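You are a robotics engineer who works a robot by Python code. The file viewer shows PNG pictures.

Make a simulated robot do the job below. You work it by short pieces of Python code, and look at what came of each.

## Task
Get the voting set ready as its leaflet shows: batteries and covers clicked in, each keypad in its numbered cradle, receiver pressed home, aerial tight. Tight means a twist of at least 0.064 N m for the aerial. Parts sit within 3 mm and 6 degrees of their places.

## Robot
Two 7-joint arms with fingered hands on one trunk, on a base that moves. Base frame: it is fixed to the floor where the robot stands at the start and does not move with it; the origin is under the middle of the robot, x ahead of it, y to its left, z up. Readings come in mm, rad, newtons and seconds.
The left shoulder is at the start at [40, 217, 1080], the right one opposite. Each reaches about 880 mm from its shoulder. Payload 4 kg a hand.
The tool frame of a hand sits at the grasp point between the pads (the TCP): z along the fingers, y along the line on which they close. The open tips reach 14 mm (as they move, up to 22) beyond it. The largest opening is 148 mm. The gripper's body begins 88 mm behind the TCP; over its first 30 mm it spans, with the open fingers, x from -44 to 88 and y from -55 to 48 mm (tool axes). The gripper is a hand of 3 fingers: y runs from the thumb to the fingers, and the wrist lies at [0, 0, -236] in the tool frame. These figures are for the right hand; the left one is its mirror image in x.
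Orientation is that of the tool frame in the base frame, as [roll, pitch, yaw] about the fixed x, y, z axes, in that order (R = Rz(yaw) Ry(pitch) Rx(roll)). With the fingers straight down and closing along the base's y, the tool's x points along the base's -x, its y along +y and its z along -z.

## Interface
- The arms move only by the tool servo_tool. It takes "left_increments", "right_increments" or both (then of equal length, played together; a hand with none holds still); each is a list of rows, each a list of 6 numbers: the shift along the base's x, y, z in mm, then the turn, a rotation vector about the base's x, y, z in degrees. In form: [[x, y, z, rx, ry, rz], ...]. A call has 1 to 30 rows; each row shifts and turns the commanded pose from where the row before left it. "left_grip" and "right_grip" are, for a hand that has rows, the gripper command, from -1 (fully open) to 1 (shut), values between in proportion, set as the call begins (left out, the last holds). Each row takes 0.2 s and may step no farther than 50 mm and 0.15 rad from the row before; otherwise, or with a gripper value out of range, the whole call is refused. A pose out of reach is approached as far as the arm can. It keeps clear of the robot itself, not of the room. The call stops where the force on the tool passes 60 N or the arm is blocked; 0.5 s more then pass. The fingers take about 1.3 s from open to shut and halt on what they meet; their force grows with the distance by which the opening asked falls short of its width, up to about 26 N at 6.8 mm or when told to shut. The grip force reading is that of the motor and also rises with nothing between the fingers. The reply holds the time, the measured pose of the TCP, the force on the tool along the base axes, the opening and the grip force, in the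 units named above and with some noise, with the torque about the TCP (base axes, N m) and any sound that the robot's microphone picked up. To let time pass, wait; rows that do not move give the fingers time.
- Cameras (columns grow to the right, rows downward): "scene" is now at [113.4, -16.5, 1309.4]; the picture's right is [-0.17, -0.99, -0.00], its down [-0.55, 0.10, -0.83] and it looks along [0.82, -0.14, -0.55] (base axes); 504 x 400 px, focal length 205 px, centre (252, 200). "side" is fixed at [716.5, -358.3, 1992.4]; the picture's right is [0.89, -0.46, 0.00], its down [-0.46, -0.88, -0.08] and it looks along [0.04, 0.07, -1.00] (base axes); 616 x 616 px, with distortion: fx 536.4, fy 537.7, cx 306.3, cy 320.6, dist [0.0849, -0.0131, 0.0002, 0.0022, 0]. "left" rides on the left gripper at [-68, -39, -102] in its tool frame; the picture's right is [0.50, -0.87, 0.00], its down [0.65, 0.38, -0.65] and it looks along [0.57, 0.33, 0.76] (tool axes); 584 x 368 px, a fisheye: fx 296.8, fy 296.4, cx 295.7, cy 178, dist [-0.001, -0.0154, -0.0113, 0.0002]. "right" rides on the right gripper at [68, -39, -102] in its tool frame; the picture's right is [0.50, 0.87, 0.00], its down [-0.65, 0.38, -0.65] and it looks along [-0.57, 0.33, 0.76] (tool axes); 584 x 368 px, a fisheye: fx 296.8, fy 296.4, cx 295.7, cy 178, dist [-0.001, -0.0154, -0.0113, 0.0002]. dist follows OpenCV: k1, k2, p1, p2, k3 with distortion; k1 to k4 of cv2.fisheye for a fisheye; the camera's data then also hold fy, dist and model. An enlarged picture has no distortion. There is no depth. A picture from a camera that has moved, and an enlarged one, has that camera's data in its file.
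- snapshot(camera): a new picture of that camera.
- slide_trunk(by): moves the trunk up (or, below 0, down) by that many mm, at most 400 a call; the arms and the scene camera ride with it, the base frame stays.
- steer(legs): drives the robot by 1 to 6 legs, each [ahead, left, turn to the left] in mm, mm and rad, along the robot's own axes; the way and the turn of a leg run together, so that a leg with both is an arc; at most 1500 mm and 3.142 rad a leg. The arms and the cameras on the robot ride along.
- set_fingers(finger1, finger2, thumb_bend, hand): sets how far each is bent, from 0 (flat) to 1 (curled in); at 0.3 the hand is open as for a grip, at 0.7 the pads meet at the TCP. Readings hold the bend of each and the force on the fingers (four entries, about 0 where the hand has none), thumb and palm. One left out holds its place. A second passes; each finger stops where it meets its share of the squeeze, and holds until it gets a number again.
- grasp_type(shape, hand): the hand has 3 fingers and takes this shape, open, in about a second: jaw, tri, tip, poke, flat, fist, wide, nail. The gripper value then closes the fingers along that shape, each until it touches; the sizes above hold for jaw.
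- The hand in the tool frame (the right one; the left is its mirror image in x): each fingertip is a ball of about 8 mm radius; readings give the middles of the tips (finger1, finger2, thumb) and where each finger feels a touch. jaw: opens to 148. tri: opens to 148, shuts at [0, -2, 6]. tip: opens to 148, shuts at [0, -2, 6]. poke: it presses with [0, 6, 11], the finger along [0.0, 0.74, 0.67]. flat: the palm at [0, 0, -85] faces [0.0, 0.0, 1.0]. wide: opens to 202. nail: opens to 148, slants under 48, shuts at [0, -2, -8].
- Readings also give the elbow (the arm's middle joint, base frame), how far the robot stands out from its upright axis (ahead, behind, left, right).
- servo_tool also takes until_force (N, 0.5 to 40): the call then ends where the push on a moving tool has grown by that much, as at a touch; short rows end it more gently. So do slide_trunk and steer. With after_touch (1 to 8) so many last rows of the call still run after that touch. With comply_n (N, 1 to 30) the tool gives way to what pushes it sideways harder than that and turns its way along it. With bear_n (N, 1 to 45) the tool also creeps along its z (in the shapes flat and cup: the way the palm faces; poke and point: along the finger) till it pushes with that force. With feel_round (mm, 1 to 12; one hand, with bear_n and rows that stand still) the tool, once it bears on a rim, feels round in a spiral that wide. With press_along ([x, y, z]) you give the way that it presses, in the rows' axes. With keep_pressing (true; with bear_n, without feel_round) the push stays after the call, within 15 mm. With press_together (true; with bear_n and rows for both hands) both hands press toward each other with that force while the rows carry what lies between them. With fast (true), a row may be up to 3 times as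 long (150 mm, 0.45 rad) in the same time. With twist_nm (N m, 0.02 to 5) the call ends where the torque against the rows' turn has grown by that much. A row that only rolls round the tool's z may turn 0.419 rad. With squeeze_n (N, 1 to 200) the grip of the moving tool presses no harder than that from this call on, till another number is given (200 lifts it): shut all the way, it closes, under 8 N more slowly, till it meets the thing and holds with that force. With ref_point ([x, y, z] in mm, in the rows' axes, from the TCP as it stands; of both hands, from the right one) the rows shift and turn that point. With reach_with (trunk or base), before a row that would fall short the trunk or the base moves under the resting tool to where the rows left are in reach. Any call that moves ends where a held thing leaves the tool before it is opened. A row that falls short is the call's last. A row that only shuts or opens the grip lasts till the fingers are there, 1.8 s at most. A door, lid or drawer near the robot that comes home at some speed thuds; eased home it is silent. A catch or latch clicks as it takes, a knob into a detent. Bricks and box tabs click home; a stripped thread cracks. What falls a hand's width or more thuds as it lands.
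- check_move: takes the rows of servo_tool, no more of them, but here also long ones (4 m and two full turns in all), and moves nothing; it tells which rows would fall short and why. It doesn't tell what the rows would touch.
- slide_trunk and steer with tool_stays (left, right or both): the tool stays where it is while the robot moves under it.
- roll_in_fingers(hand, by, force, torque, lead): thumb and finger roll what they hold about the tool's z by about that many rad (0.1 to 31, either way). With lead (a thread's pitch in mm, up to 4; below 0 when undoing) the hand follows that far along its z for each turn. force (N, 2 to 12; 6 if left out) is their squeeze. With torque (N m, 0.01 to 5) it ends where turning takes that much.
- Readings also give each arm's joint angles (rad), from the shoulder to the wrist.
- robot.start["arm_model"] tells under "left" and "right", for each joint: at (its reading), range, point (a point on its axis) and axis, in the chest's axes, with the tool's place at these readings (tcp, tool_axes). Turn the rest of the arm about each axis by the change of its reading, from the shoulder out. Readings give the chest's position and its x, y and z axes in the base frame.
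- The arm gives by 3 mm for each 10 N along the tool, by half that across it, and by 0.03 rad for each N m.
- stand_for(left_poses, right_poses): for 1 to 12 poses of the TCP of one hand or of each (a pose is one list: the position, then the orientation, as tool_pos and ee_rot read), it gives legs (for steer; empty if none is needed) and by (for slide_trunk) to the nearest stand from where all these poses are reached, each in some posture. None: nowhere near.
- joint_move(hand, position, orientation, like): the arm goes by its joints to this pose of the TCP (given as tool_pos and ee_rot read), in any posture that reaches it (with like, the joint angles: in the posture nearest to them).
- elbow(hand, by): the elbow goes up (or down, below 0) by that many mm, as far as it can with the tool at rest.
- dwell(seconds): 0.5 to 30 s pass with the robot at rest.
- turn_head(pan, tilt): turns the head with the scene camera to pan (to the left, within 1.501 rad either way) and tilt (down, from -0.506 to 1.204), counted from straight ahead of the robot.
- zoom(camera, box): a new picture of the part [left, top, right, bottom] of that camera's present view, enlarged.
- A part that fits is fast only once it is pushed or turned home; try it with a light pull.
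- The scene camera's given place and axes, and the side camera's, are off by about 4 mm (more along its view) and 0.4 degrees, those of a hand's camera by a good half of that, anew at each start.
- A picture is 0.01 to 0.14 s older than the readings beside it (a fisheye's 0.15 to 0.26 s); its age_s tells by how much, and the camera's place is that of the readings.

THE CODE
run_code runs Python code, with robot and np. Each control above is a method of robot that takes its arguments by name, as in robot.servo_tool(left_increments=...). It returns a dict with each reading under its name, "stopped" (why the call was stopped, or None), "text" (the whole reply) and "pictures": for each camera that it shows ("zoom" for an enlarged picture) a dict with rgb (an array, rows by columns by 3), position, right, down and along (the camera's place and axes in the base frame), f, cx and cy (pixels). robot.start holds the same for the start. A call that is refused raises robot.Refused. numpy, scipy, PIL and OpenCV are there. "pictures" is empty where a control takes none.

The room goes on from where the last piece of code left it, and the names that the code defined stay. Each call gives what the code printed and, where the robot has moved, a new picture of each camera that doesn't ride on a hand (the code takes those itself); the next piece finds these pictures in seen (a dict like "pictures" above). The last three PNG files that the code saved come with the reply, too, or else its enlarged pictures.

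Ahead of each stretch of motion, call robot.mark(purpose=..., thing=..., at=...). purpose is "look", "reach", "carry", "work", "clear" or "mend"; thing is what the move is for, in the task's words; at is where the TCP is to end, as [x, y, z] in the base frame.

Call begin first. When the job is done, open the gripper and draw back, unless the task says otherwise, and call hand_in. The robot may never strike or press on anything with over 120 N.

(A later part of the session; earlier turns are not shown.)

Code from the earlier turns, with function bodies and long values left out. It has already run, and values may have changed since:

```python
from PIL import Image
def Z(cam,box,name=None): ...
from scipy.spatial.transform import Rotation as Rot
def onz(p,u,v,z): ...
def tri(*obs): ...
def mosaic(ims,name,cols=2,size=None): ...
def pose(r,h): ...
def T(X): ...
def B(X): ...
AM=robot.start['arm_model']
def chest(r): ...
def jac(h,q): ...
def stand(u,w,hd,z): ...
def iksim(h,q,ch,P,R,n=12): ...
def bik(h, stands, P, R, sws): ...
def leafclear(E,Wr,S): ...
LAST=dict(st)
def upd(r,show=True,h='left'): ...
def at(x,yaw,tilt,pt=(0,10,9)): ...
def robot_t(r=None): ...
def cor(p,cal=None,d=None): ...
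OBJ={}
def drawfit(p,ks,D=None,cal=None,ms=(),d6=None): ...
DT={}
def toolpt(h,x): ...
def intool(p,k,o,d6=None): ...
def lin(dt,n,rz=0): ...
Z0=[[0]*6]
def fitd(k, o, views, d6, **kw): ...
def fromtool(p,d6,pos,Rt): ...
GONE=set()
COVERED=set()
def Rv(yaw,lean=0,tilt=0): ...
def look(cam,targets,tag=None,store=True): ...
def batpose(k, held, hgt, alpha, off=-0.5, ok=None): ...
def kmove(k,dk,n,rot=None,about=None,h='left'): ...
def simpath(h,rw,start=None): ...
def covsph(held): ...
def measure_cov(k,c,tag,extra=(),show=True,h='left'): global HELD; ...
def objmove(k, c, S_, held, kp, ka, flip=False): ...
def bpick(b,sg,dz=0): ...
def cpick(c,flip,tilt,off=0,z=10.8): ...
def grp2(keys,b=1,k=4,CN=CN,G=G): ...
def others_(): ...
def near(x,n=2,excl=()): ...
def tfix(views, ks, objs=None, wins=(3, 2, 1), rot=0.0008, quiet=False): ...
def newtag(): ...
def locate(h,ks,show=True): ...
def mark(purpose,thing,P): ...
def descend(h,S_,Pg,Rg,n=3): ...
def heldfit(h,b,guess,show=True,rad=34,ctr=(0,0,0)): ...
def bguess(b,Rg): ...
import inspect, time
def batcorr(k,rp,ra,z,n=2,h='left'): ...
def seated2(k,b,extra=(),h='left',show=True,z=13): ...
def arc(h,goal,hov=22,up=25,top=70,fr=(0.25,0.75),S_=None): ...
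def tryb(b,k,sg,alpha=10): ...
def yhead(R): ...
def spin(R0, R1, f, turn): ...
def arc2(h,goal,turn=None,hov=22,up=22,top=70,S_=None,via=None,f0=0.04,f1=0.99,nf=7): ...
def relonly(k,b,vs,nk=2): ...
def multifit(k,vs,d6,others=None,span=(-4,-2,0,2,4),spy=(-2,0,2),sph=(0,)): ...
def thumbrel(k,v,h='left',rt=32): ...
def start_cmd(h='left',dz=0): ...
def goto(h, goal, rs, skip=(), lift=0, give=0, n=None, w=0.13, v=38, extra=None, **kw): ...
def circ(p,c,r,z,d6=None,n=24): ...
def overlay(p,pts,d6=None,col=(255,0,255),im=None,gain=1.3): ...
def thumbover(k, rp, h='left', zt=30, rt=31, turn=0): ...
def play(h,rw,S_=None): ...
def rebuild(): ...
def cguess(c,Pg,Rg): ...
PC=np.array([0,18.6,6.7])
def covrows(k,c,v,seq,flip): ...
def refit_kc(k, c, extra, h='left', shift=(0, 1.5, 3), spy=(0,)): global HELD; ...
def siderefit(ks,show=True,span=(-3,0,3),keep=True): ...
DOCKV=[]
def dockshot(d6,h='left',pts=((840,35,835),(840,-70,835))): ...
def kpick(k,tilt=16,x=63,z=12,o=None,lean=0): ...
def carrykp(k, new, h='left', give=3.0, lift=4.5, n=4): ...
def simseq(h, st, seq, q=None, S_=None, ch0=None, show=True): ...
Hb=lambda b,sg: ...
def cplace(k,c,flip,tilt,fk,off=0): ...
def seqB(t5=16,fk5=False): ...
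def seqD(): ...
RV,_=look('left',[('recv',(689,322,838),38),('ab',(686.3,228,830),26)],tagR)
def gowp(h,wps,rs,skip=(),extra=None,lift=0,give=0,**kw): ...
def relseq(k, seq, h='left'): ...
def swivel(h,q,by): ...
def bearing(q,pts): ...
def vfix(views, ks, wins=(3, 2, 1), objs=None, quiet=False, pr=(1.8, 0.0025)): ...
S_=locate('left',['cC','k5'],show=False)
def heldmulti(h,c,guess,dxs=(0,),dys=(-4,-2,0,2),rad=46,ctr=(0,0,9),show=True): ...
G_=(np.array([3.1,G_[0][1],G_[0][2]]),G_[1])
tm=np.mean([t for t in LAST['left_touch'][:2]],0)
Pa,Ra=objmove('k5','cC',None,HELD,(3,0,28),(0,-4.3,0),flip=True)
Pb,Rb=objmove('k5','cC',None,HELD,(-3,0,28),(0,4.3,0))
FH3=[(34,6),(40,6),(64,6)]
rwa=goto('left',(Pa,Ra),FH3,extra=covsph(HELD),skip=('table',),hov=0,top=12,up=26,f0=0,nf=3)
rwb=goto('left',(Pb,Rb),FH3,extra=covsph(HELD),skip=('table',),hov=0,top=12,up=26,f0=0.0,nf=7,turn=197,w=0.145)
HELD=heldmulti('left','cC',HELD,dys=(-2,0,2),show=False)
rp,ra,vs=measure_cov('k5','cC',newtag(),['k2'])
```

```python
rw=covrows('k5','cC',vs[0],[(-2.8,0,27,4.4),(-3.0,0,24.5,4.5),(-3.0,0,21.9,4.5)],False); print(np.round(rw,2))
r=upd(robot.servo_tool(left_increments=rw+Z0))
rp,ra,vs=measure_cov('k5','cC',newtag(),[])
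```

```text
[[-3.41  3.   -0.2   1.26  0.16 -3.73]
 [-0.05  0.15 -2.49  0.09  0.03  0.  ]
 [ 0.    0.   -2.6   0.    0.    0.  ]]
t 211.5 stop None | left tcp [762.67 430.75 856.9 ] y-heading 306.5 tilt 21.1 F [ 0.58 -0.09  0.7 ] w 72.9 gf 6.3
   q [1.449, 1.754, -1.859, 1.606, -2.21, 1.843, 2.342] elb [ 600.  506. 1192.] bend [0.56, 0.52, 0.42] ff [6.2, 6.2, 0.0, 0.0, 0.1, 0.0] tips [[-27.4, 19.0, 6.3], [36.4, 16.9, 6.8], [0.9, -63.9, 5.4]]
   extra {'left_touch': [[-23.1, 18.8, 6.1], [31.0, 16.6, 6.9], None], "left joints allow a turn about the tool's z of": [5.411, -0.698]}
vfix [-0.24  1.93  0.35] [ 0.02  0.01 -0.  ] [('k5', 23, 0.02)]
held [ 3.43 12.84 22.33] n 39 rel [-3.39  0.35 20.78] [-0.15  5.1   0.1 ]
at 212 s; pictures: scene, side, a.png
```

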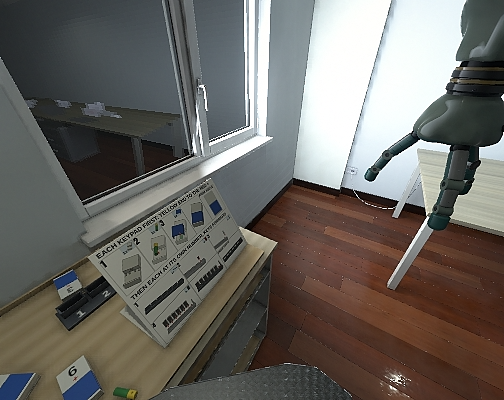

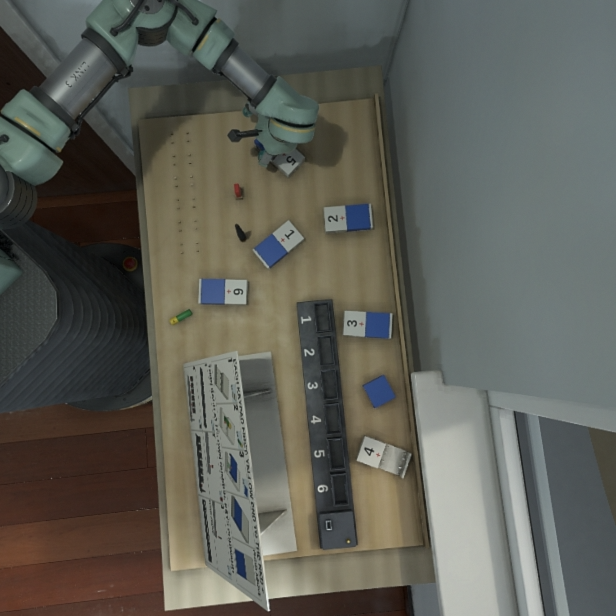

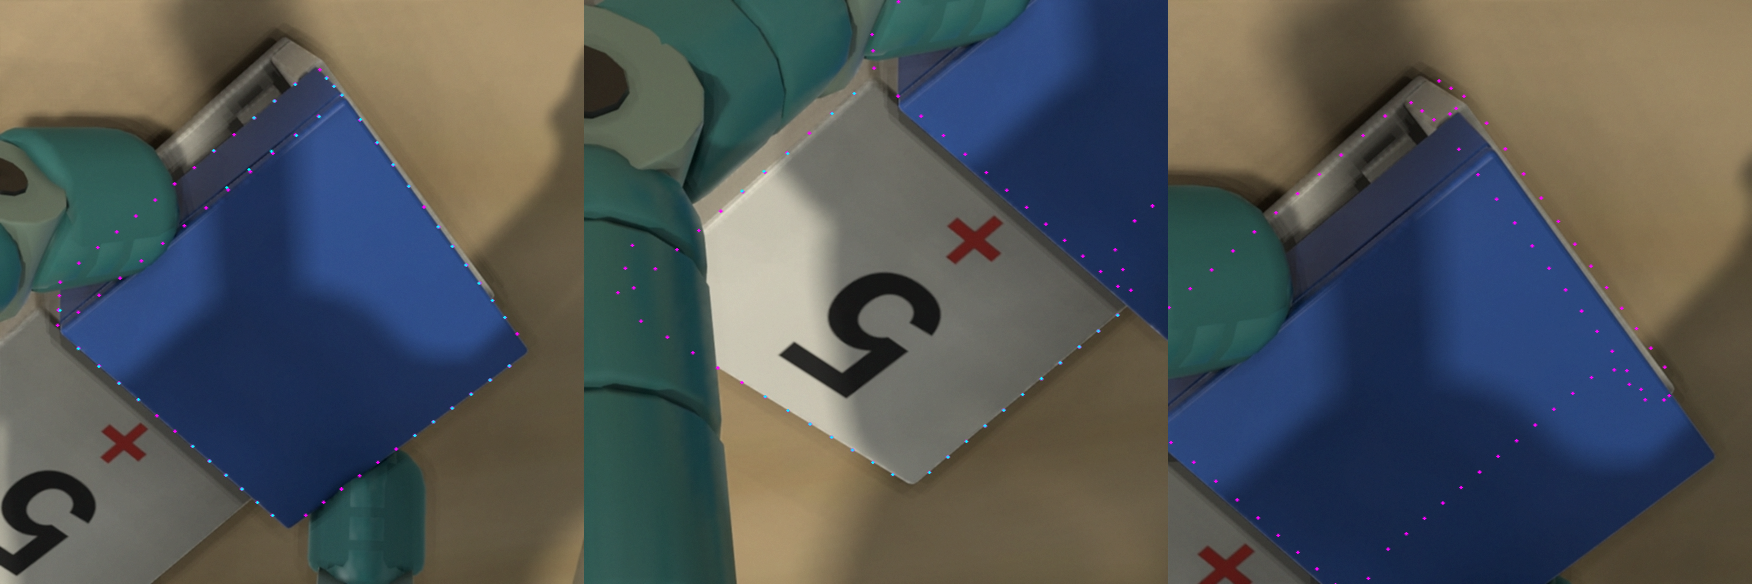

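```python
rw=covrows('k5','cC',vs[0],[(-0.6,0,21.7,4.6),(1.9,0,21.6,4.4),(2.5,0,18.6,4.2),(2.5,0,16,2),(2.5,0,13.6,0)],False); print(np.round(rw,2))
mark('work','cover on keypad 5',objmove('k5','cC',None,HELD,(2.5,0,5.3),(0,0,0))[0])
r=upd(robot.servo_tool(left_increments=rw+kmove('k5',[0,0,-12.5],4),until_force=10))
rp,ra,vs=refit_kc('k5','cC',[],shift=(0,2,4),spy=(-1.5,0,1.5))
```

```text
[[ 0.57 -2.53  0.89 -0.5  -0.08  0.16]
 [ 0.81 -2.27 -0.12 -0.19 -0.07 -0.  ]
 [ 0.17 -0.48 -3.02 -0.19 -0.07  0.  ]
 [-0.33  0.92 -2.79 -2.07 -0.74  0.  ]
 [-0.3   0.83 -2.61 -1.88 -0.67  0.  ]]
t 213.8 stop None | left tcp [765.18 427.45 841.5 ] y-heading 307.2 tilt 15.8 F [0.97 0.28 6.3 ] w 72.2 gf 6.3
   q [1.536, 1.787, -1.967, 1.62, -2.15, 1.689, 2.407] elb [ 593.  513. 1185.] bend [0.56, 0.52, 0.42] ff [6.5, 7.1, 0.0, 0.0, 0.0, 0.0] tips [[-28.3, 17.8, 5.8], [37.2, 15.0, 7.1], [0.9, -63.9, 5.4]]
   extra {'left_touch': [[-22.1, 17.7, 5.5], [32.1, 15.5, 6.9], None], "left joints allow a turn about the tool's z of": [5.411, -1.047], 'heard': 'snap'}
keypad [771.67 424.57 311.61] moved [-0.26 -1.67 -0.  ] 44
held [ 3.89 11.62 21.2 ] rel [-0.16 -0.15  5.33] [0.2  0.91 0.19]
at 214 s; pictures: scene, side, a.png
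```

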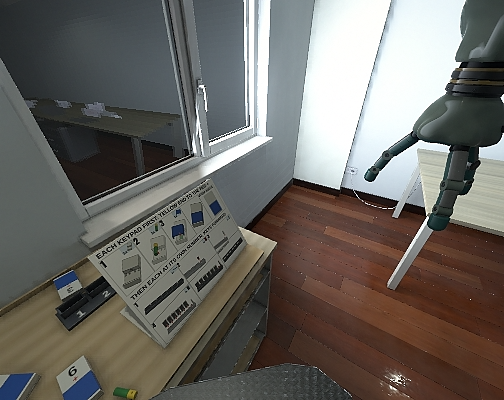

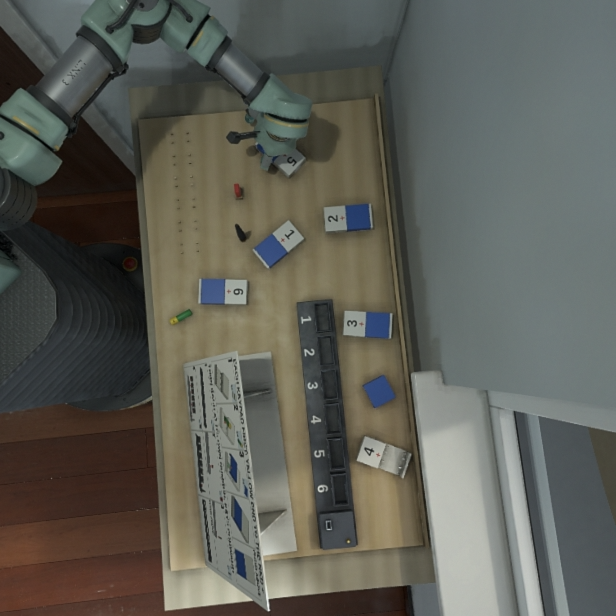

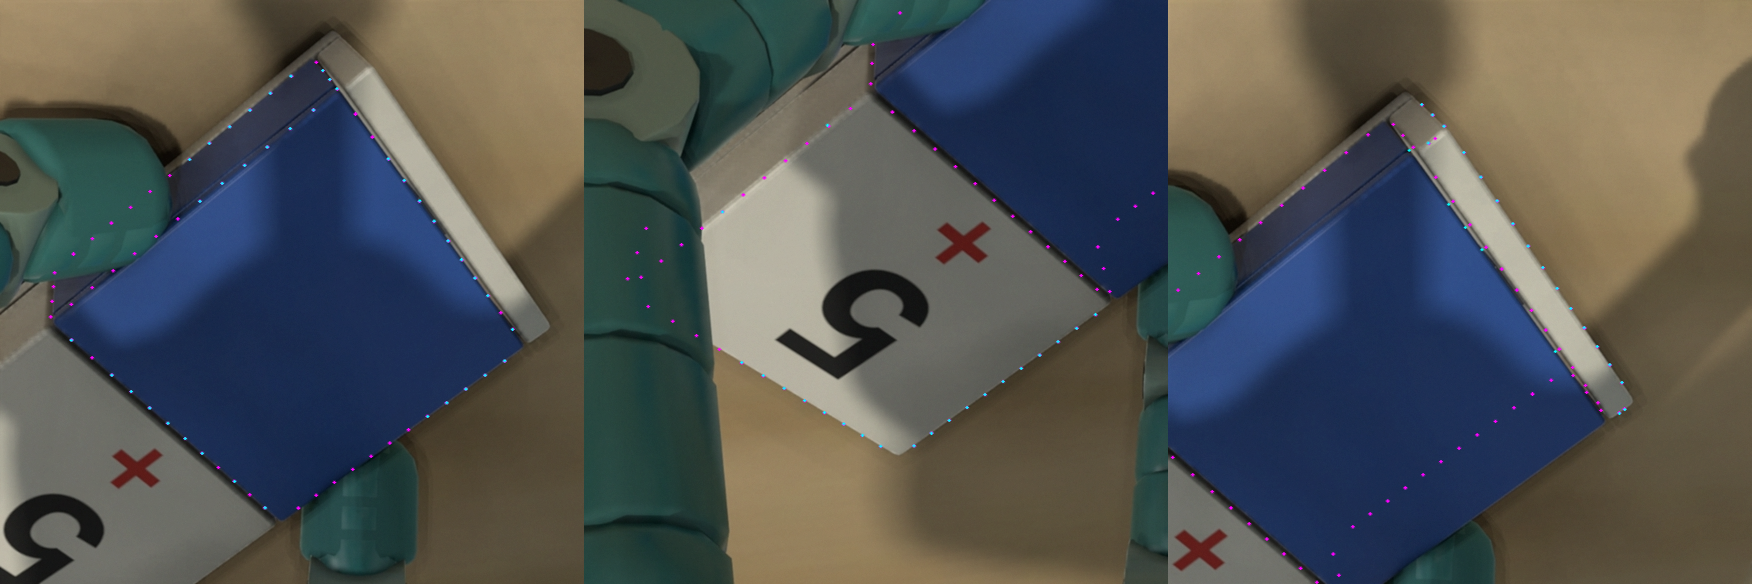

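```python
z1=Z('scene',[80,170,260,350]); z2=Z('side',[175,345,290,480]); z3=Z('side',[175,475,290,610])
mosaic([np.array(Image.fromarray(z1['rgb']).resize((616,int(616*z1['rgb'].shape[0]/z1['rgb'].shape[1])))),np.rot90(z2['rgb']).copy(),np.rot90(z3['rgb']).copy()],'a.png',cols=3)
```

```text
at 214 s; pictures: a.png
```

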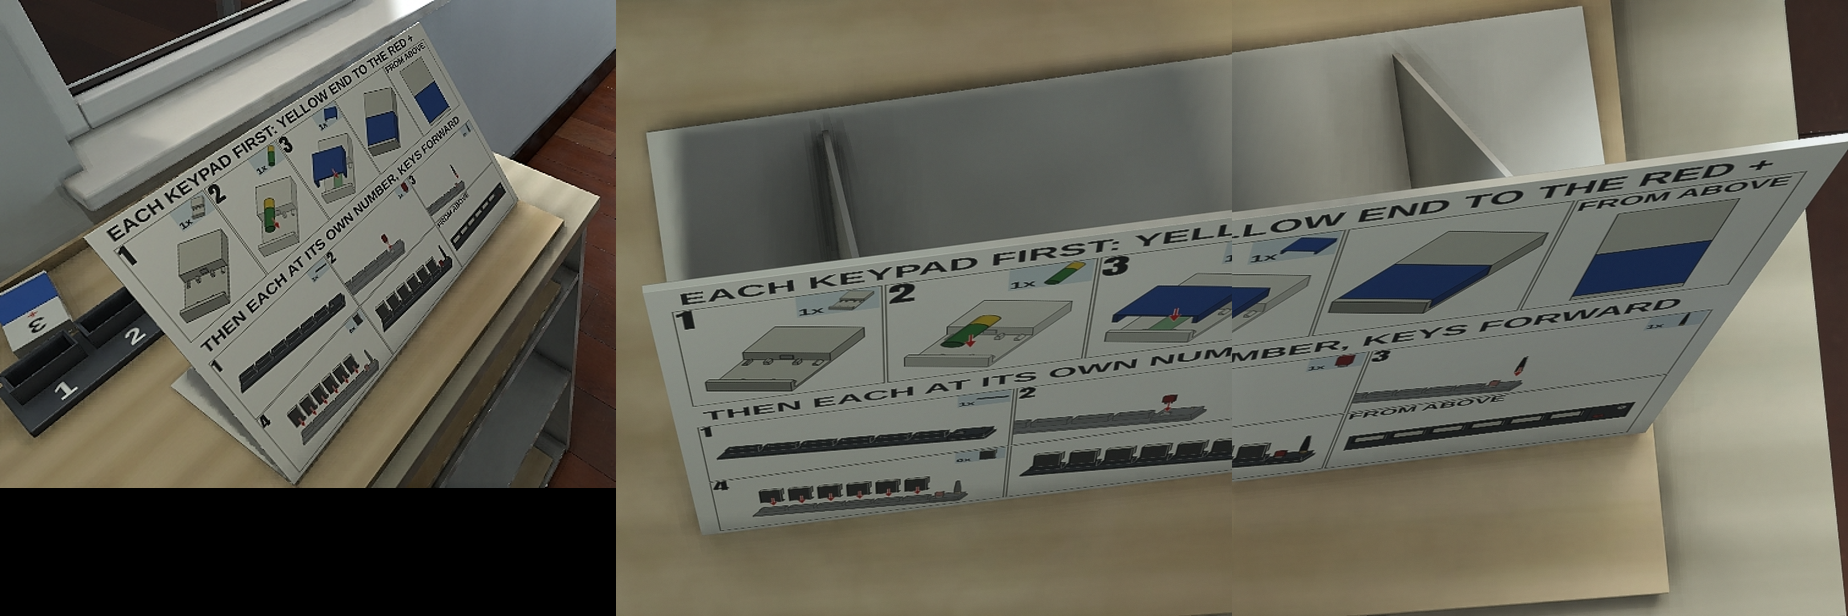

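```python
COVERED.add('k5')
P0,R0=pose(LAST,'left'); mark('work','cover on keypad 5: light pull',P0+[0,0,4])
r=upd(robot.servo_tool(left_increments=lin((0,0,8.5),2)+Z0+Z0))
tag=newtag(); vs,full=look('left',[('held',toolpt('left',HELD[0]+HELD[1]@[0,0,9]),48)],tag)
o,ms=fitd('cC',fromtool(vs[0],None,*HELD),[vs[0]],np.zeros(6),wins=(2,1.5,1,0.6),prior=[5]*6,quiet=True); print(o)
mosaic([drawfit(vs[0],{'cC':o},ms=ms),full],'a.png',cols=2)
```

```text
t 214.7 stop None | left tcp [765.28 427.49 846.5 ] y-heading 307.1 tilt 15.9 F [ 0.09 -0.5  -1.2 ] w 72.5 gf 5.9
   q [1.527, 1.796, -1.939, 1.63, -2.162, 1.719, 2.393] elb [ 588.  518. 1186.] bend [0.56, 0.52, 0.42] ff [6.1, 6.1, 0.0, 0.1, 0.0, 0.0] tips [[-28.4, 19.6, 5.6], [38.4, 15.5, 6.8], [0.9, -63.9, 5.4]]
   extra {'left_mean force': [-0.2, -0.34, -0.61], 'left_touch': [[-22.4, 18.2, 5.9], [31.6, 17.2, 7.1], None], 'right_mean force': [0.07, -0.17, -0.47], "left joints allow a turn about the tool's z of": [5.411, -1.047]}
[770.96 425.61 822.   -48.02   2.81  -0.65]
at 215 s; pictures: scene, side, a.png
```

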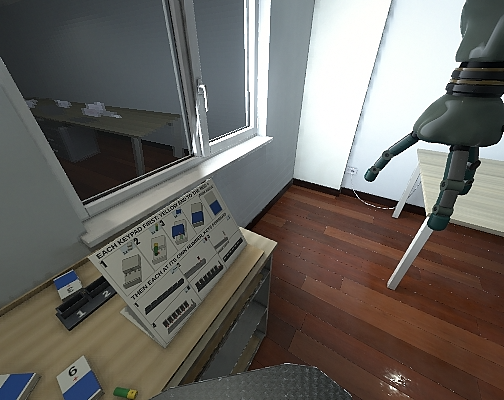

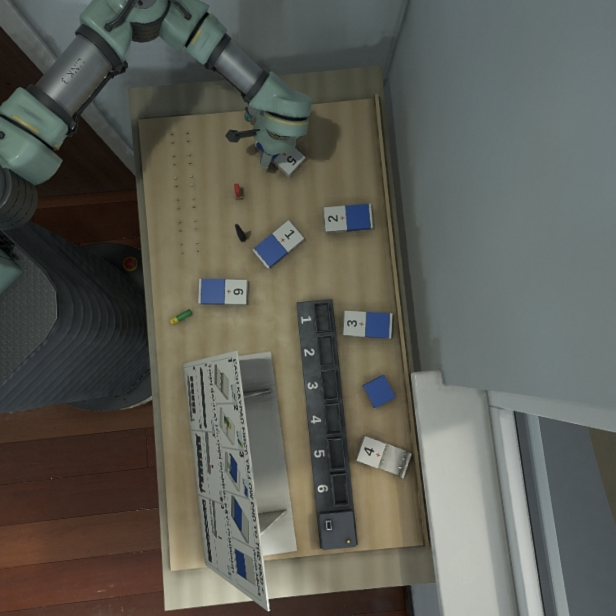

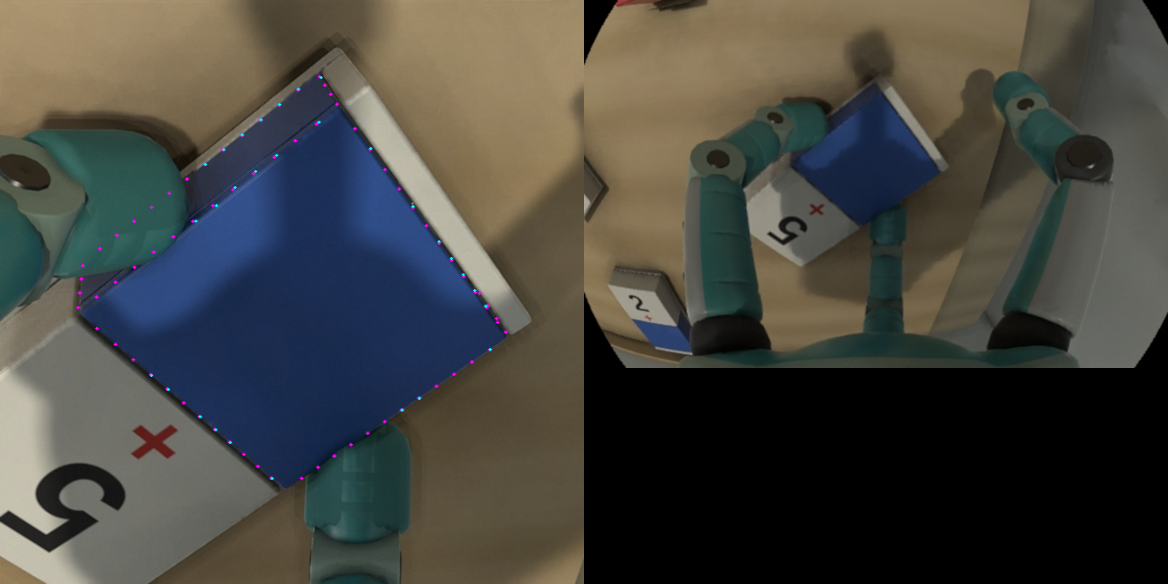

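```python
r=upd(robot.servo_tool(left_increments=lin((0,0,-5),1)+Z0))
OBJ['k5']=np.array([771.2,425.2,311.8]); rebuild()
SV,_=look('side',[('end',(830,-405,835),50),('cr6',(835,-321,840),50),('cr1',(835,35,840),50),('recv',(689,322,845),30),('k4',(955,-270,825),75),('cr34',(835,-142,840),80)],newtag())
mosaic([np.clip(p['rgb']*1.7,0,255).astype(np.uint8) for p in SV],'a.png',cols=3)
```

```text
t 215.3 stop None | left tcp [765.61 425.58 842.  ] y-heading 307.1 tilt 15.9 F [-1.02  0.67  0.2 ] w 72.5 gf 5.9
   q [1.527, 1.789, -1.955, 1.623, -2.152, 1.698, 2.403] elb [ 591.  514. 1186.] bend [0.56, 0.52, 0.42] ff [6.3, 6.0, 0.1, 0.0, 0.0, 0.0] tips [[-28.4, 19.6, 5.6], [38.4, 15.5, 6.8], [0.9, -63.9, 5.4]]
   extra {'left_touch': [[-21.9, 18.0, 6.0], [31.6, 15.5, 6.9], None], "left joints allow a turn about the tool's z of": [5.411, -1.047]}
at 215 s; pictures: scene, side, a.png
```

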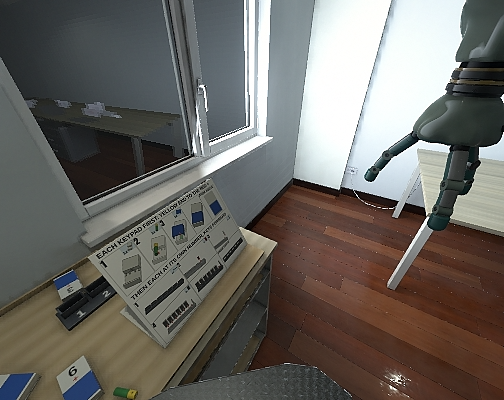

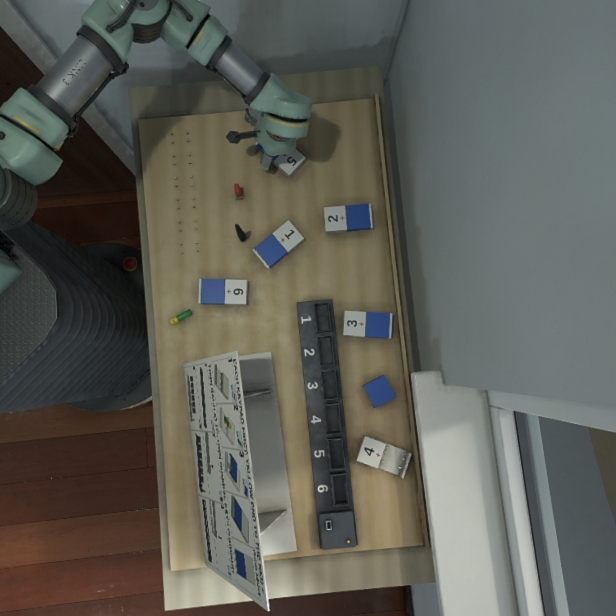

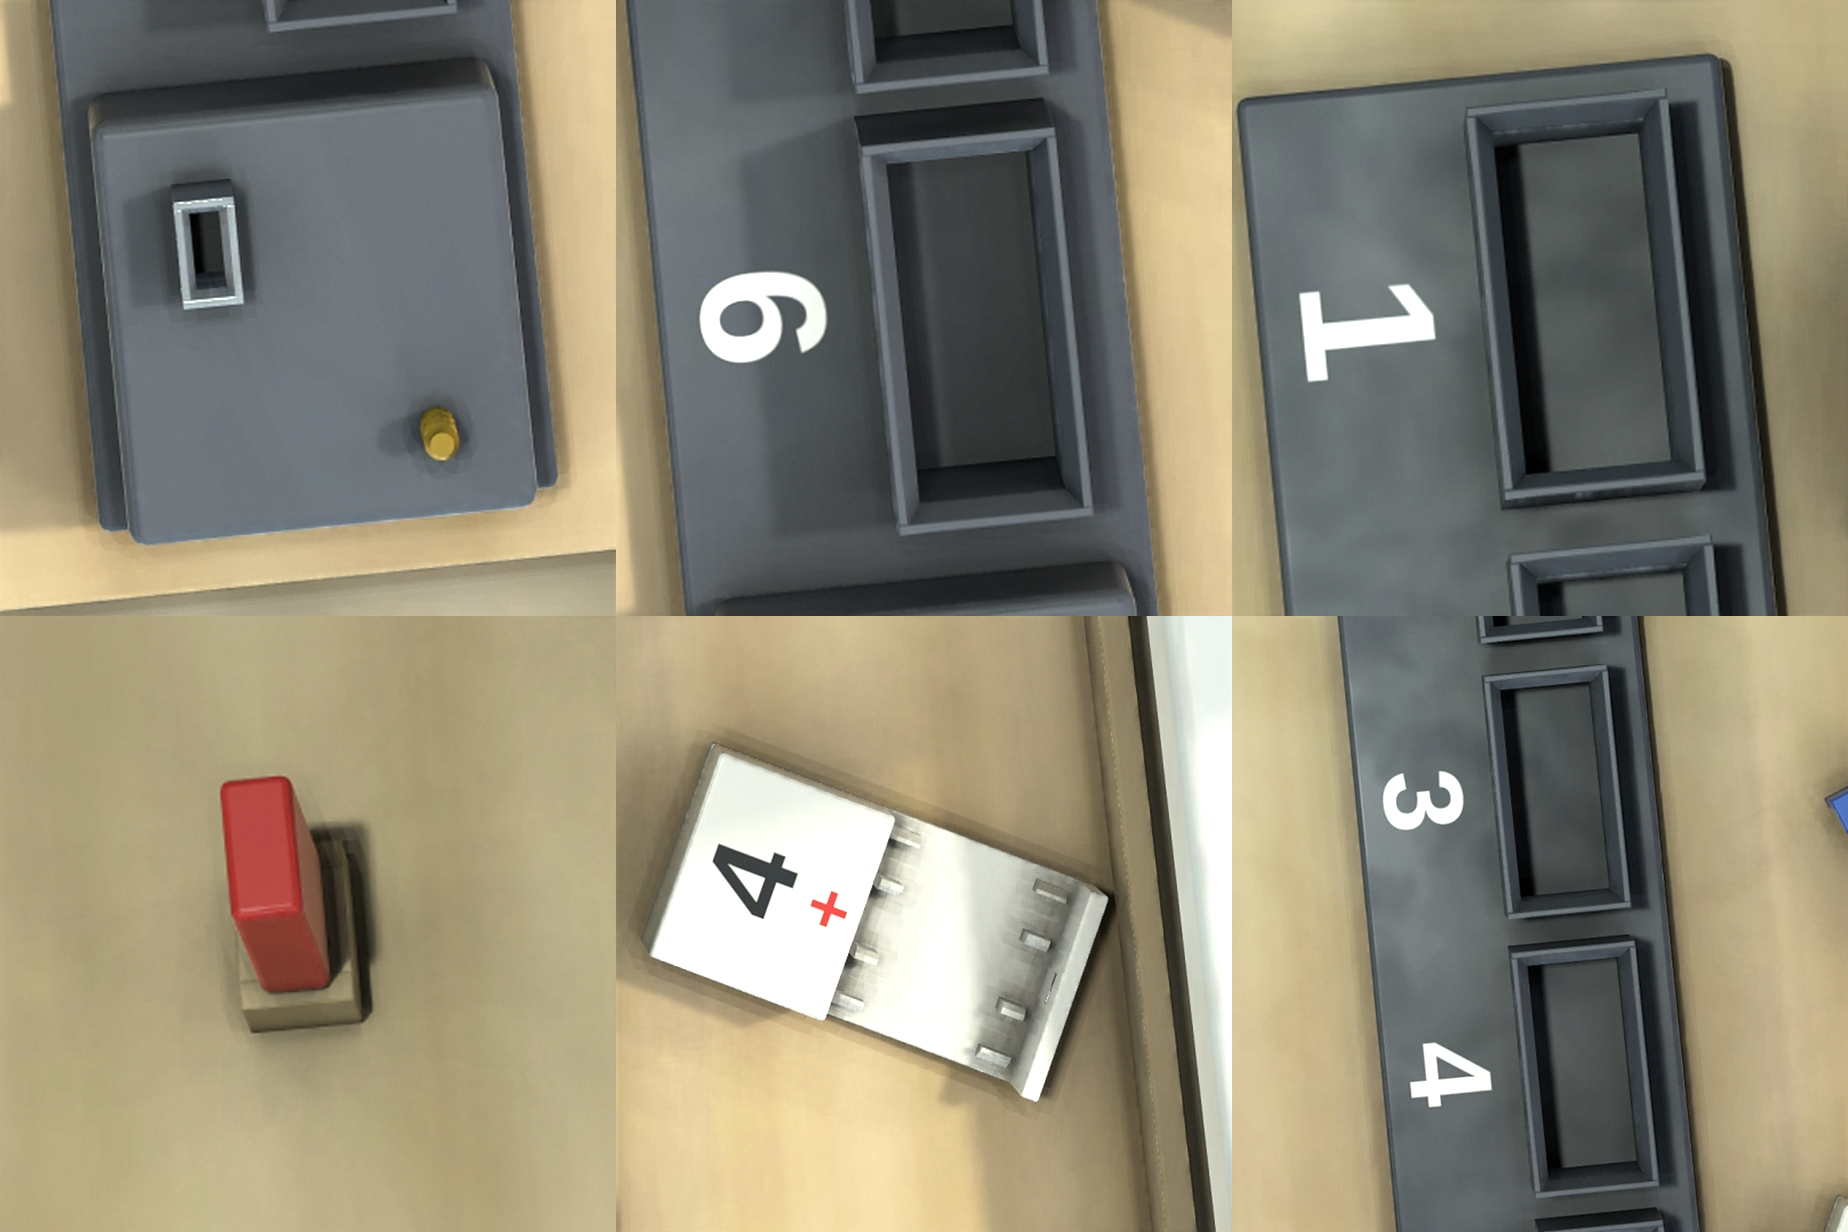

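```python
SQ={p['name']:cor(p) for p in SV}; qd=cor(DOCKV[0],None,DT[DOCKV[0]['tag']])
for a_,b_ in [((1665,89),(253,215)),((1703,485),(467,283)),((1505,503),(365,370)),((1712,536),(495,292)),((1508,555),(392,378))]:
    X,e=tri((SQ['cr1'],a_[0]-1232,a_[1]),(qd,*b_)); print(T(X),e)
for zr in (849,):
    print('cr1',[T(onz(SQ['cr1'],u_-1232,v_,zr))[:2].round(1).tolist() for u_,v_ in [(1466,110),(1665,89),(1703,485),(1505,503)]])
    print('cr1 throat',[T(onz(SQ['cr1'],u_-1232,v_,zr-7))[:2].round(1).tolist() for u_,v_ in [(1494,146),(1640,132),(1670,459),(1524,474)]])
    print('cr6',[T(onz(SQ['cr6'],u_-616,v_,zr))[:2].round(1).tolist() for u_,v_ in [(861,148),(1054,128),(1092,516),(899,534)]])
print('base',[T(onz(SQ['cr1'],u_-1232,v_,822))[:2].round(1).tolist() for u_,v_ in [(1237,99),(1719,53)]])
qr=cor(RV[0],None,DT[RV[0]['tag']])
for a_,b_ in [((220,781),(414,408)),((291,775),(357,423)),((302,910),(309,366)),((232,917),(374,355))]:
    X,e=tri((SQ['recv'],a_[0],a_[1]-616),(qr,*b_)); print('recv top',T(X),e)
for a_,b_ in [((266,993),(377,148)),((330,987),(319,157)),((246,1010),(391,133)),((361,999),(295,156)),((251,1033),(389,75))]:
    X,e=tri((SQ['recv'],a_[0],a_[1]-616),(qr,*b_)); print('recv low',T(X),e)
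```

```text
[859.86  64.13 849.69] [0.05, 0.05]
[859.38   0.44 848.85] [0.17, 0.17]
[827.63   0.68 848.59] [0.2, 0.2]
[859.98  -7.86 849.57] [0.14, 0.14]
[827.49  -7.8  849.05] [0.06, 0.06]
cr1 [[827.8, 64.0], [859.9, 64.2], [859.5, 0.4], [827.8, 0.5]]
cr1 throat [[831.9, 58.5], [855.5, 58.5], [855.0, 5.4], [831.5, 5.3]]
cr6 [[827.5, -295.7], [859.8, -295.6], [859.6, -358.7], [827.5, -358.5]]
base [[791.2, 72.5], [870.7, 72.4]]
recv top [681.5  337.34 855.73] [0.17, 0.17]
recv top [690.92 337.53 855.46] [0.22, 0.22]
recv top [690.87 318.36 855.57] [0.13, 0.13]
recv top [681.2  318.04 856.57] [0.27, 0.27]
recv low [681.39 318.14 822.99] [0.46, 0.46]
recv low [690.73 318.21 822.  ] [0.03, 0.03]
recv low [678.32 316.15 822.41] [0.45, 0.45]
recv low [694.54 316.46 821.63] [0.47, 0.47]
recv low [678.1  315.93 811.75] [0.08, 0.08]
at 215 s; pictures: none, as the robot has not moved
```

```python
CR={i+1:np.array([843.7,32.4-71.9*i]) for i in range(6)}; ZRIM=849.2; RECV=np.array([686.1,327.8,855.7])
SOCK=T(onz(SQ['end'],208.5,252,855)); STUD=T(onz(SQ['end'],442,446,855)); print(SOCK,STUD,[T(onz(SQ['end'],u_,v_,844))[:2].round(1).tolist() for u_,v_ in [(96,128),(497,92),(536,503),(133,545)]])
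print(T(chest(LAST)[0]+chest(LAST)[1]@np.array(AM['left']['point'][1])),LAST['chest position'][2])
V=lambda u,w,z,y,t=0,ln=None:(B([u,w,z]),Rv(y,y if ln is None else ln,t))
def G1(): return [('bB',bpick('bB',-1),None),('via',V(760,120,900,270),None),('via',V(930,-40,900,250),None),('k4b',batpose('k4',Hb('bB',-1),13,10),None),('cF',cpick('cF',1,25),None),('k4c',cplace('k4','cF',1,25,True),None)]
print([round(yhead(x[1][1])) for x in G1()])
def brief(o): return ' | '.join('%s e%.0f lf%.0f m%.2f'%(a,b,l,m) for a,b,c,l,m,q in o if a!='via' or b>2 or l<80)
t0=time.time(); q0=[1.5,1.6,-1.9,1.9,-2.1,1.4,1.5]
for hd in (-48.7,-30):
    for w_ in (-150,-220,-290):
        for z in (1200,1260,1320):
            print(hd,w_,z,brief(simseq('left',(163,w_,hd,z),G1(),q=q0,show=False)))
print(time.time()-t0)
```

```text
[ 813.73 -392.26  855.  ] [ 849.64 -427.64  855.  ] [[796.8, -373.1], [865.5, -373.7], [865.0, -442.0], [796.3, -442.3]]
[ 352.16  240.41 1194.19] 1193.7
[293, 270, 250, 244, 202, 154]
-48.7 -150 1200 bB e8 lf43 m0.00 | k4b e25 lf55 m0.02 | cF e7 lf44 m0.14 | k4c e0 lf11 m0.29
-48.7 -150 1260 bB e24 lf78 m0.00 | via e25 lf137 m0.00 | k4b e36 lf63 m0.00 | cF e53 lf61 m0.00 | k4c e61 lf68 m0.00
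-48.7 -150 1320 bB e70 lf106 m0.00 | via e16 lf137 m0.00 | via e349 lf142 m0.00 | k4b e222 lf144 m0.00 | cF e217 lf157 m0.00 | k4c e209 lf187 m0.00
-48.7 -220 1200 bB e0 lf35 m0.09 | k4b e10 lf44 m0.16 | cF e0 lf65 m0.41 | k4c e0 lf57 m0.69
-48.7 -220 1260 bB e0 lf69 m0.02 | k4b e22 lf67 m0.01 | cF e64 lf62 m0.00 | k4c e73 lf72 m0.00
-48.7 -220 1320 bB e48 lf95 m0.00 | via e22 lf137 m0.00 | via e59 lf139 m0.00 | k4b e188 lf159 m0.00 | cF e346 lf171 m0.00 | k4c e143 lf161 m0.00
-48.7 -290 1200 bB e0 lf34 m0.05 | k4b e1 lf45 m0.16 | cF e0 lf76 m0.57 | k4c e0 lf82 m0.71
-48.7 -290 1260 bB e0 lf69 m0.13 | k4b e12 lf67 m0.12 | cF e67 lf42 m0.00 | k4c e78 lf50 m0.00
-48.7 -290 1320 bB e0 lf93 m0.00 | via e55 lf137 m0.00 | via e65 lf135 m0.00 | k4b e184 lf157 m0.00 | cF e144 lf162 m0.00 | k4c e120 lf162 m0.00
-30 -150 1200 bB e0 lf143 m0.00 | via e4 lf136 m0.38 | via e42 lf180 m0.00 | k4b e192 lf174 m0.00 | cF e155 lf135 m0.00 | k4c e168 lf148 m0.00
-30 -150 1260 bB e0 lf143 m0.00 | k4b e414 lf9 m0.00 | cF e62 lf20 m0.00 | k4c e24 lf24 m0.00
-30 -150 1320 bB e0 lf143 m0.00 | via e8 lf122 m0.00 | k4b e674 lf42 m0.00 | cF e807 lf50 m0.01 | k4c e43 lf40 m0.01
-30 -220 1200 bB e0 lf116 m0.09 | k4b e53 lf41 m0.04 | cF e37 lf31 m0.40 | k4c e0 lf26 m0.58
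-30 -220 1260 bB e12 lf136 m0.00 | k4b e163 lf45 m0.01 | cF e53 lf23 m0.00 | k4c e30 lf25 m0.00
-30 -220 1320 bB e0 lf143 m0.00 | via e6 lf122 m0.15 | k4b e404 lf118 m0.00 | cF e312 lf60 m0.00 | k4c e22 lf67 m0.00
-30 -290 1200 bB e0 lf66 m0.24 | k4b e41 lf37 m0.01 | cF e25 lf48 m0.59 | k4c e0 lf42 m0.80
-30 -290 1260 bB e0 lf98 m0.15 | k4b e52 lf53 m0.03 | cF e56 lf29 m0.00 | k4c e39 lf35 m0.00
-30 -290 1320 bB e13 lf132 m0.00 | via e10 lf106 m0.01 | k4b e177 lf68 m0.01 | cF e55 lf38 m0.00 | k4c e24 lf43 m0.01
17.14044737815857
at 215 s; pictures: none, as the robot has not moved
```

```python
src=inspect.getsource(bik).replace('def bik(h,stands,P,R,sws):','def bik2(h,stands,P,R,sws,br=0):').replace("s=np.where((np.abs(s1[...,1:2])<np.pi/2),s1,s2)","s=np.where((np.abs(s1[...,1:2])<np.pi/2)^bool(br),s1,s2)").replace("; mg[...,1]=np.minimum(mg[...,1],np.pi/2-q[...,1])","")
exec(src)
SW=np.arange(-60,121,10)
def best(h,G,PR,wb=1):
    out=[]
    for br in (0,1):
        q,mg,E,Wr,S=bik2(h,G,*PR,SW,br); lf=leafclear(E,Wr,S); sc=np.minimum(mg[...,wb],np.minimum((lf-55)/100,(E[...,2]-985)/150)); sc=np.minimum(sc,(645-62-E[...,1])/150)
        out.append((sc,q[:,:,wb],E,lf))
    return [np.concatenate([o[i] for o in out],1) for i in range(4)]
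Hq=Hb('bB',-1); k4b=batpose('k4',Hq,13,10); k4p=(k4b[0]+B([np.cos(np.radians(244))*25,np.sin(np.radians(244))*25,0]),k4b[1])
POS={'k4b':k4b,'k4p':k4p,'cF':cpick('cF',1,25),'k4c':cplace('k4','cF',1,25,True),'k4h':kpick('k4',12),'bB':bpick('bB',-1)}
for h,hds in (('left',(-85,-75,-65,-55,-45)),('right',(45,55,65,75,85))):
    G=np.array([(166,w_,hd,z) for w_ in range(-480,21,30) for hd in hds for z in range(1160,1336,25)])
    SC={k:best(h,G,v) for k,v in POS.items()}
    for keys in (['k4b','k4p'],['k4b','k4p','cF','k4c','k4h'],['k4b','k4p','cF','k4c','k4h','bB']):
        c=np.stack([SC[k][0].max(1) for k in keys]); v=c.min(0)+0.03*c.mean(0); print(h,keys)
        for i in np.argsort(-v)[:3]:
            j=SC['k4b'][0][i].argmax(); print('   ',G[i].tolist(),c[:,i].round(2),'k4b q',SC['k4b'][1][i,j].round(2),'E',SC['k4b'][2][i,j].round(),'lf',SC['k4b'][3][i,j].round())
```

```text
left ['k4b', 'k4p']
    [166, -240, -85, 1160] [0.73 0.74] k4b q [-0.04  1.81 -1.36  0.96 -0.32  1.1   0.8 ] E [ 747. -233. 1220.] lf 128.0
    [166, -210, -85, 1160] [0.73 0.74] k4b q [-0.24  1.82 -1.15  0.95 -0.31  1.1   0.85] E [ 748. -222. 1219.] lf 128.0
    [166, -270, -85, 1160] [0.74 0.72] k4b q [-0.12  1.82 -1.45  0.95 -0.12  1.13  0.64] E [ 747. -266. 1220.] lf 129.0
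left ['k4b', 'k4p', 'cF', 'k4c', 'k4h']
    [166, -300, -85, 1160] [0.71 0.72 0.68 0.7  0.7 ] k4b q [ 0.08  1.81 -1.66  0.93 -0.14  1.15  0.59] E [ 746. -278. 1217.] lf 127.0
    [166, -270, -85, 1160] [0.74 0.72 0.67 0.71 0.73] k4b q [-0.12  1.82 -1.45  0.95 -0.12  1.13  0.64] E [ 747. -266. 1220.] lf 129.0
    [166, -360, -75, 1160] [0.66 0.75 0.69 0.65 0.67] k4b q [-0.22  1.8  -1.17  0.9  -0.35  1.17  0.66] E [ 741. -267. 1212.] lf 123.0
left ['k4b', 'k4p', 'cF', 'k4c', 'k4h', 'bB']
    [166, -270, -65, 1210] [0.4  0.46 0.76 0.67 0.76 0.4 ] k4b q [ 1.28  1.35 -1.86  0.78 -1.37  1.34  1.15] E [ 739. -156. 1171.] lf 95.0
    [166, -240, -65, 1210] [0.39 0.44 0.74 0.4  0.61 0.37] k4b q [ 1.32  1.29 -1.9   0.75 -1.37  1.34  1.18] E [ 741. -148. 1169.] lf 94.0
    [166, -270, -65, 1160] [0.36 0.38 0.65 0.7  0.68 0.37] k4b q [1.69 0.77 2.19 0.88 0.71 1.47 0.29] E [ 729. -317. 1173.] lf 91.0
right ['k4b', 'k4p']
    [166, -270, 85, 1160] [0.73 0.73] k4b q [-0.35  1.83 -1.21  0.94 -0.5   1.12 -1.31] E [ 746. -252. 1219.] lf 128.0
    [166, -240, 85, 1160] [0.72 0.73] k4b q [-0.16  1.81 -1.41  0.93 -0.5   1.12 -1.35] E [ 746. -241. 1218.] lf 128.0
    [166, -300, 85, 1160] [0.71 0.74] k4b q [-0.29  1.81 -1.1   0.93 -0.71  1.17 -1.17] E [ 746. -284. 1217.] lf 126.0
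right ['k4b', 'k4p', 'cF', 'k4c', 'k4h']
    [166, -210, 75, 1185] [0.65 0.8  0.76 0.71 0.68] k4b q [-0.27  1.71 -0.79  0.89 -1.15  1.25 -1.11] E [ 743. -298. 1208.] lf 124.0
    [166, -330, 85, 1160] [0.66 0.75 0.73 0.66 0.65] k4b q [-0.49  1.83 -0.89  0.91 -0.71  1.19 -1.14] E [ 746. -295. 1214.] lf 124.0
    [166, -300, 85, 1185] [0.65 0.8  0.76 0.67 0.64] k4b q [ 0.37  1.71 -1.43  0.89 -1.14  1.26 -1.04] E [ 748. -319. 1208.] lf 124.0
right ['k4b', 'k4p', 'cF', 'k4c', 'k4h', 'bB']
    [166, -360, 85, 1235] [0.35 0.53 0.73 0.85 0.83 0.34] k4b q [-0.21  1.45 -0.37  0.7  -1.72  1.5  -0.98] E [ 745. -358. 1176.] lf 102.0
    [166, -390, 85, 1210] [0.37 0.61 0.38 0.83 0.8  0.34] k4b q [ 0.23  1.49 -0.8   0.72 -1.72  1.55 -0.95] E [ 748. -372. 1167.] lf 92.0
    [166, -360, 75, 1210] [0.34 0.45 0.41 0.34 0.49 0.36] k4b q [ 1.2   1.34 -1.78  0.7  -1.72  1.56 -0.96] E [ 747. -373. 1165.] lf 90.0
at 215 s; pictures: none, as the robot has not moved
```

```python
def crpose(i,tilt=12,lean=180,up=0): return at((CR[i][0],CR[i][1],821.7+94+up),lean,tilt,PC)
P2={'rp':V(686,328,852,180),'rs':V(813.7,-392,885,180),'ap':V(686,228,868,270),'as':V(849.6,-427.6,900,250),'as2':V(849.6,-427.6,900,90)}
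P3={**{'p'+k:kpick(k,12) for k in ('k1','k2','k3','k4','k5','k6')},**{'c%d'%i:crpose(i) for i in (1,3,6)}}
for h,hds in (('left',(-85,-75,-65,-55,-45,-35,-25)),):
    G=np.array([(166,w_,hd,z) for w_ in range(-360,121,30) for hd in hds for z in range(1160,1336,25)])
    SC={k:best(h,G,v) for k,v in {**P2,**P3}.items()}
    for keys in (list(P2),list(P3),[k for k in P3 if k!='pk4'],list(P2)+list(P3),list(P2)+[k for k in P3 if k!='pk4'],list(P2)+['pk4','c6','c3']):
        c=np.stack([SC[k][0].max(1) for k in keys]); v=c.min(0)+0.03*c.mean(0); print(h,keys)
        for i in np.argsort(-v)[:3]: print('   ',G[i].tolist(),c[:,i].round(2))
```

```text
left ['rp', 'rs', 'ap', 'as', 'as2']
    [166, -60, -85, 1310] [0.63 0.58 0.65 0.61 0.61]
    [166, -90, -85, 1310] [0.55 0.59 0.56 0.59 0.59]
    [166, -60, -85, 1335] [0.59 0.68 0.76 0.52 0.52]
left ['pk1', 'pk2', 'pk3', 'pk4', 'pk5', 'pk6', 'c1', 'c3', 'c6']
    [166, 30, -85, 1260] [0.78 0.58 0.76 0.75 0.77 0.7  0.68 0.69 0.57]
    [166, 60, -85, 1285] [0.58 0.67 0.84 0.62 0.63 0.76 0.59 0.77 0.57]
    [166, 60, -85, 1260] [0.7  0.67 0.78 0.68 0.74 0.69 0.66 0.75 0.56]
left ['pk1', 'pk2', 'pk3', 'pk5', 'pk6', 'c1', 'c3', 'c6']
    [166, 30, -85, 1260] [0.78 0.58 0.76 0.77 0.7  0.68 0.69 0.57]
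    [166, 60, -85, 1285] [0.58 0.67 0.84 0.63 0.76 0.59 0.77 0.57]
    [166, 0, -85, 1210] [0.79 0.77 0.63 0.76 0.59 0.85 0.69 0.57]
left ['rp', 'rs', 'ap', 'as', 'as2', 'pk1', 'pk2', 'pk3', 'pk4', 'pk5', 'pk6', 'c1', 'c3', 'c6']
    [166, -90, -65, 1235] [0.81 0.38 0.8  0.36 0.36 0.56 0.77 0.83 0.46 0.42 0.58 0.74 0.78 0.42]
    [166, -90, -75, 1160] [0.44 0.35 0.6  0.41 0.41 0.49 0.45 0.66 0.58 0.36 0.47 0.9  0.78 0.57]
    [166, -90, -65, 1210] [0.78 0.34 0.8  0.42 0.42 0.71 0.76 0.79 0.36 0.34 0.54 0.75 0.73 0.41]
left ['rp', 'rs', 'ap', 'as', 'as2', 'pk1', 'pk2', 'pk3', 'pk5', 'pk6', 'c1', 'c3', 'c6']
    [166, 0, -85, 1210] [0.47 0.36 0.83 0.37 0.36 0.79 0.77 0.63 0.76 0.59 0.85 0.69 0.57]
    [166, -90, -65, 1235] [0.81 0.38 0.8  0.36 0.36 0.56 0.77 0.83 0.42 0.58 0.74 0.78 0.42]
    [166, -90, -75, 1160] [0.44 0.35 0.6  0.41 0.41 0.49 0.45 0.66 0.36 0.47 0.9  0.78 0.57]
left ['rp', 'rs', 'ap', 'as', 'as2', 'pk4', 'c6', 'c3']
    [166, -60, -85, 1310] [0.63 0.58 0.65 0.61 0.61 0.91 0.56 0.63]
    [166, -90, -85, 1310] [0.55 0.59 0.56 0.59 0.59 0.93 0.8  0.61]
    [166, -60, -85, 1335] [0.59 0.68 0.76 0.52 0.52 0.9  0.59 0.69]
at 215 s; pictures: none, as the robot has not moved
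```

```python
class Sim:
    def __init__(s,h='left',q=None,st=None):
        s.h=h; s.q=np.array(LAST[h+'_joint angles'] if q is None else q,float); s.st=np.array(st if st is not None else (*robot_t(),LAST['chest position'][2]),float); s.fk()
    def fk(s): ch=stand(*s.st); Pc,Rcu,J,pts=jac(s.h,s.q); s.P,s.R=ch[0]+ch[1]@Pc,ch[1]@Rcu; s.pts=T(ch[0]+pts@ch[1].T)
    def step(s,P,R):
        s.q,ep,er,s.pts=iksim(s.h,s.q,stand(*s.st),P,R,n=1); s.e=max(s.e,ep+er); s.lf=min(s.lf,leafclear(s.pts[3][None,None],s.pts[5][None],s.pts[1][None])[0,0]); s.ew=max(s.ew,s.pts[3,1]); s.ez=min(s.ez,s.pts[3,2])
        lim=np.array(AM[s.h]['range']); s.mg=min(s.mg,np.minimum(s.q-lim[:,0],lim[:,1]-s.q).min())
    def rs(s): s.e=0; s.lf=1e9; s.ew=-1e9; s.mg=9; s.ez=1e9
    def rep(s,nm,show):
        if show: print('  %-7s e%.0f lf%.0f m%.2f ew%.0f'%(nm,s.e,s.lf,s.mg,s.ew),s.q.round(2),'E',s.pts[3].round())
        return (nm,s.e,s.lf,s.mg,s.ew,s.ez)
    def go(s,nm,goal,turn=None,via=(),show=True):
        s.rs(); Pg,Rg=goal; tw=np.degrees(Rot.from_matrix(Rg@s.R.T).as_rotvec()[2])
        if turn is not None: tw=tw+360*round((turn-tw)/360)
        Ps=np.array([s.P]+[B(v) for v in via]+[Pg]); c=np.r_[0,np.cumsum(np.linalg.norm(np.diff(Ps,axis=0),axis=1)+1e-6)]; N=int(max(c[-1]/35,abs(tw)/9,2)); R0=s.R
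        for f_ in np.arange(1,N+1)/N: s.step(np.array([np.interp(f_*c[-1],c,Ps[:,i]) for i in range(3)]),spin(R0,Rg,f_,tw))
        s.P,s.R=Pg,Rg; return s.rep(nm,show)
    def drive(s,nm,st,stay=True,show=True):
        s.rs(); s0=s.st.copy(); st=np.array(st,float); N=int(max(np.abs(st-s0)[[0,1,3]].max()/20,abs(st[2]-s0[2])/2.5,2))
        for f_ in np.arange(1,N+1)/N:
            s.st=s0+(st-s0)*f_
            if not stay: s.fk()
            s.step(s.P,s.R)
        return s.rep(nm,show)
    def elbow(s,by,show=True):
        s.rs(); s.q=swivel(s.h,s.q,by); s.step(s.P,s.R); return s.rep('elb%+d'%by,show)
    def copy(s): t=Sim(s.h,s.q,s.st); t.P,t.R=s.P,s.R; return t
s0=Sim(); s0.go('bB',bpick('bB',-1),via=[(765,420,900),(720,330,975),(620,170,975),(540,70,880)]); s0.go('W1',V(790,90,910,265),via=[(545,70,870),(650,100,900)])
for st in [(166,-250,-80,1194),(166,-250,-68,1194),(166,-250,-80,1240)]:
    print(st); s=s0.copy(); s.drive('drive',st); s.go('k4b',k4b,via=[(900,-30,900),(955,-230,880)]); s.go('cF',cpick('cF',1,25),via=[(955,-230,880)]); s.go('k4c',cplace('k4','cF',1,25,True),via=[(955,-200,880)])
```

```text
bB      e23 lf124 m0.00 ew533 [ 0.45  0.9  -0.72  2.33 -2.86  2.31  3.  ] E [642. 329. 986.]
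  W1      e14 lf141 m0.00 ew377 [ 1.04  1.2  -1.02  1.74 -2.42  2.03  2.14] E [ 697.  353. 1128.]
(166, -250, -80, 1194)
  drive   e0 lf161 m0.04 ew352 [ 1.08  2.52 -2.16  1.43 -1.15  1.    1.12] E [ 571.   46. 1313.]
  k4b     e0 lf101 m0.06 ew51 [ 1.55  1.71 -2.16  0.91 -1.33  1.3   1.16] E [ 741. -157. 1178.]
  cF      e0 lf97 m0.48 ew-35 [ 1.39  2.09 -2.05  1.52 -2.22  0.97  1.23] E [ 684.  -35. 1209.]
  k4c     e0 lf105 m0.45 ew-32 [ 1.34  1.94 -1.97  1.48 -1.91  0.7   0.47] E [ 714.  -84. 1206.]
(166, -250, -68, 1194)
  drive   e0 lf166 m0.21 ew352 [ 1.05  2.36 -1.9   1.55 -1.38  1.07  1.35] E [ 560.   98. 1305.]
  k4b     e0 lf77 m0.28 ew88 [ 0.96  1.42 -1.35  0.84 -1.6   1.44  1.21] E [ 739. -136. 1151.]
  cF      e0 lf94 m0.68 ew-28 [ 0.91  1.79 -1.64  1.52 -2.18  0.94  1.36] E [ 703.  -28. 1223.]
  k4c     e0 lf110 m0.66 ew-20 [ 0.92  1.65 -1.48  1.45 -1.97  0.77  0.52] E [ 722.  -67. 1196.]
(166, -250, -80, 1240)
  drive   e0 lf164 m0.09 ew352 [ 1.18  2.48 -2.25  1.39 -1.17  0.93  1.16] E [ 581.   51. 1327.]
  k4b     e0 lf139 m0.12 ew46 [ 1.42  1.57 -2.45  0.79 -0.8   1.12  1.  ] E [ 749. -199. 1215.]
  cF      e0 lf87 m0.21 ew-29 [ 1.72  2.12 -2.25  1.44 -2.38  1.05  1.15] E [ 677.  -29. 1195.]
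  k4c     e0 lf97 m0.29 ew-27 [ 1.7   1.93 -2.28  1.4  -2.01  0.71  0.46] E [ 713.  -85. 1207.]
at 215 s; pictures: none, as the robot has not moved
```

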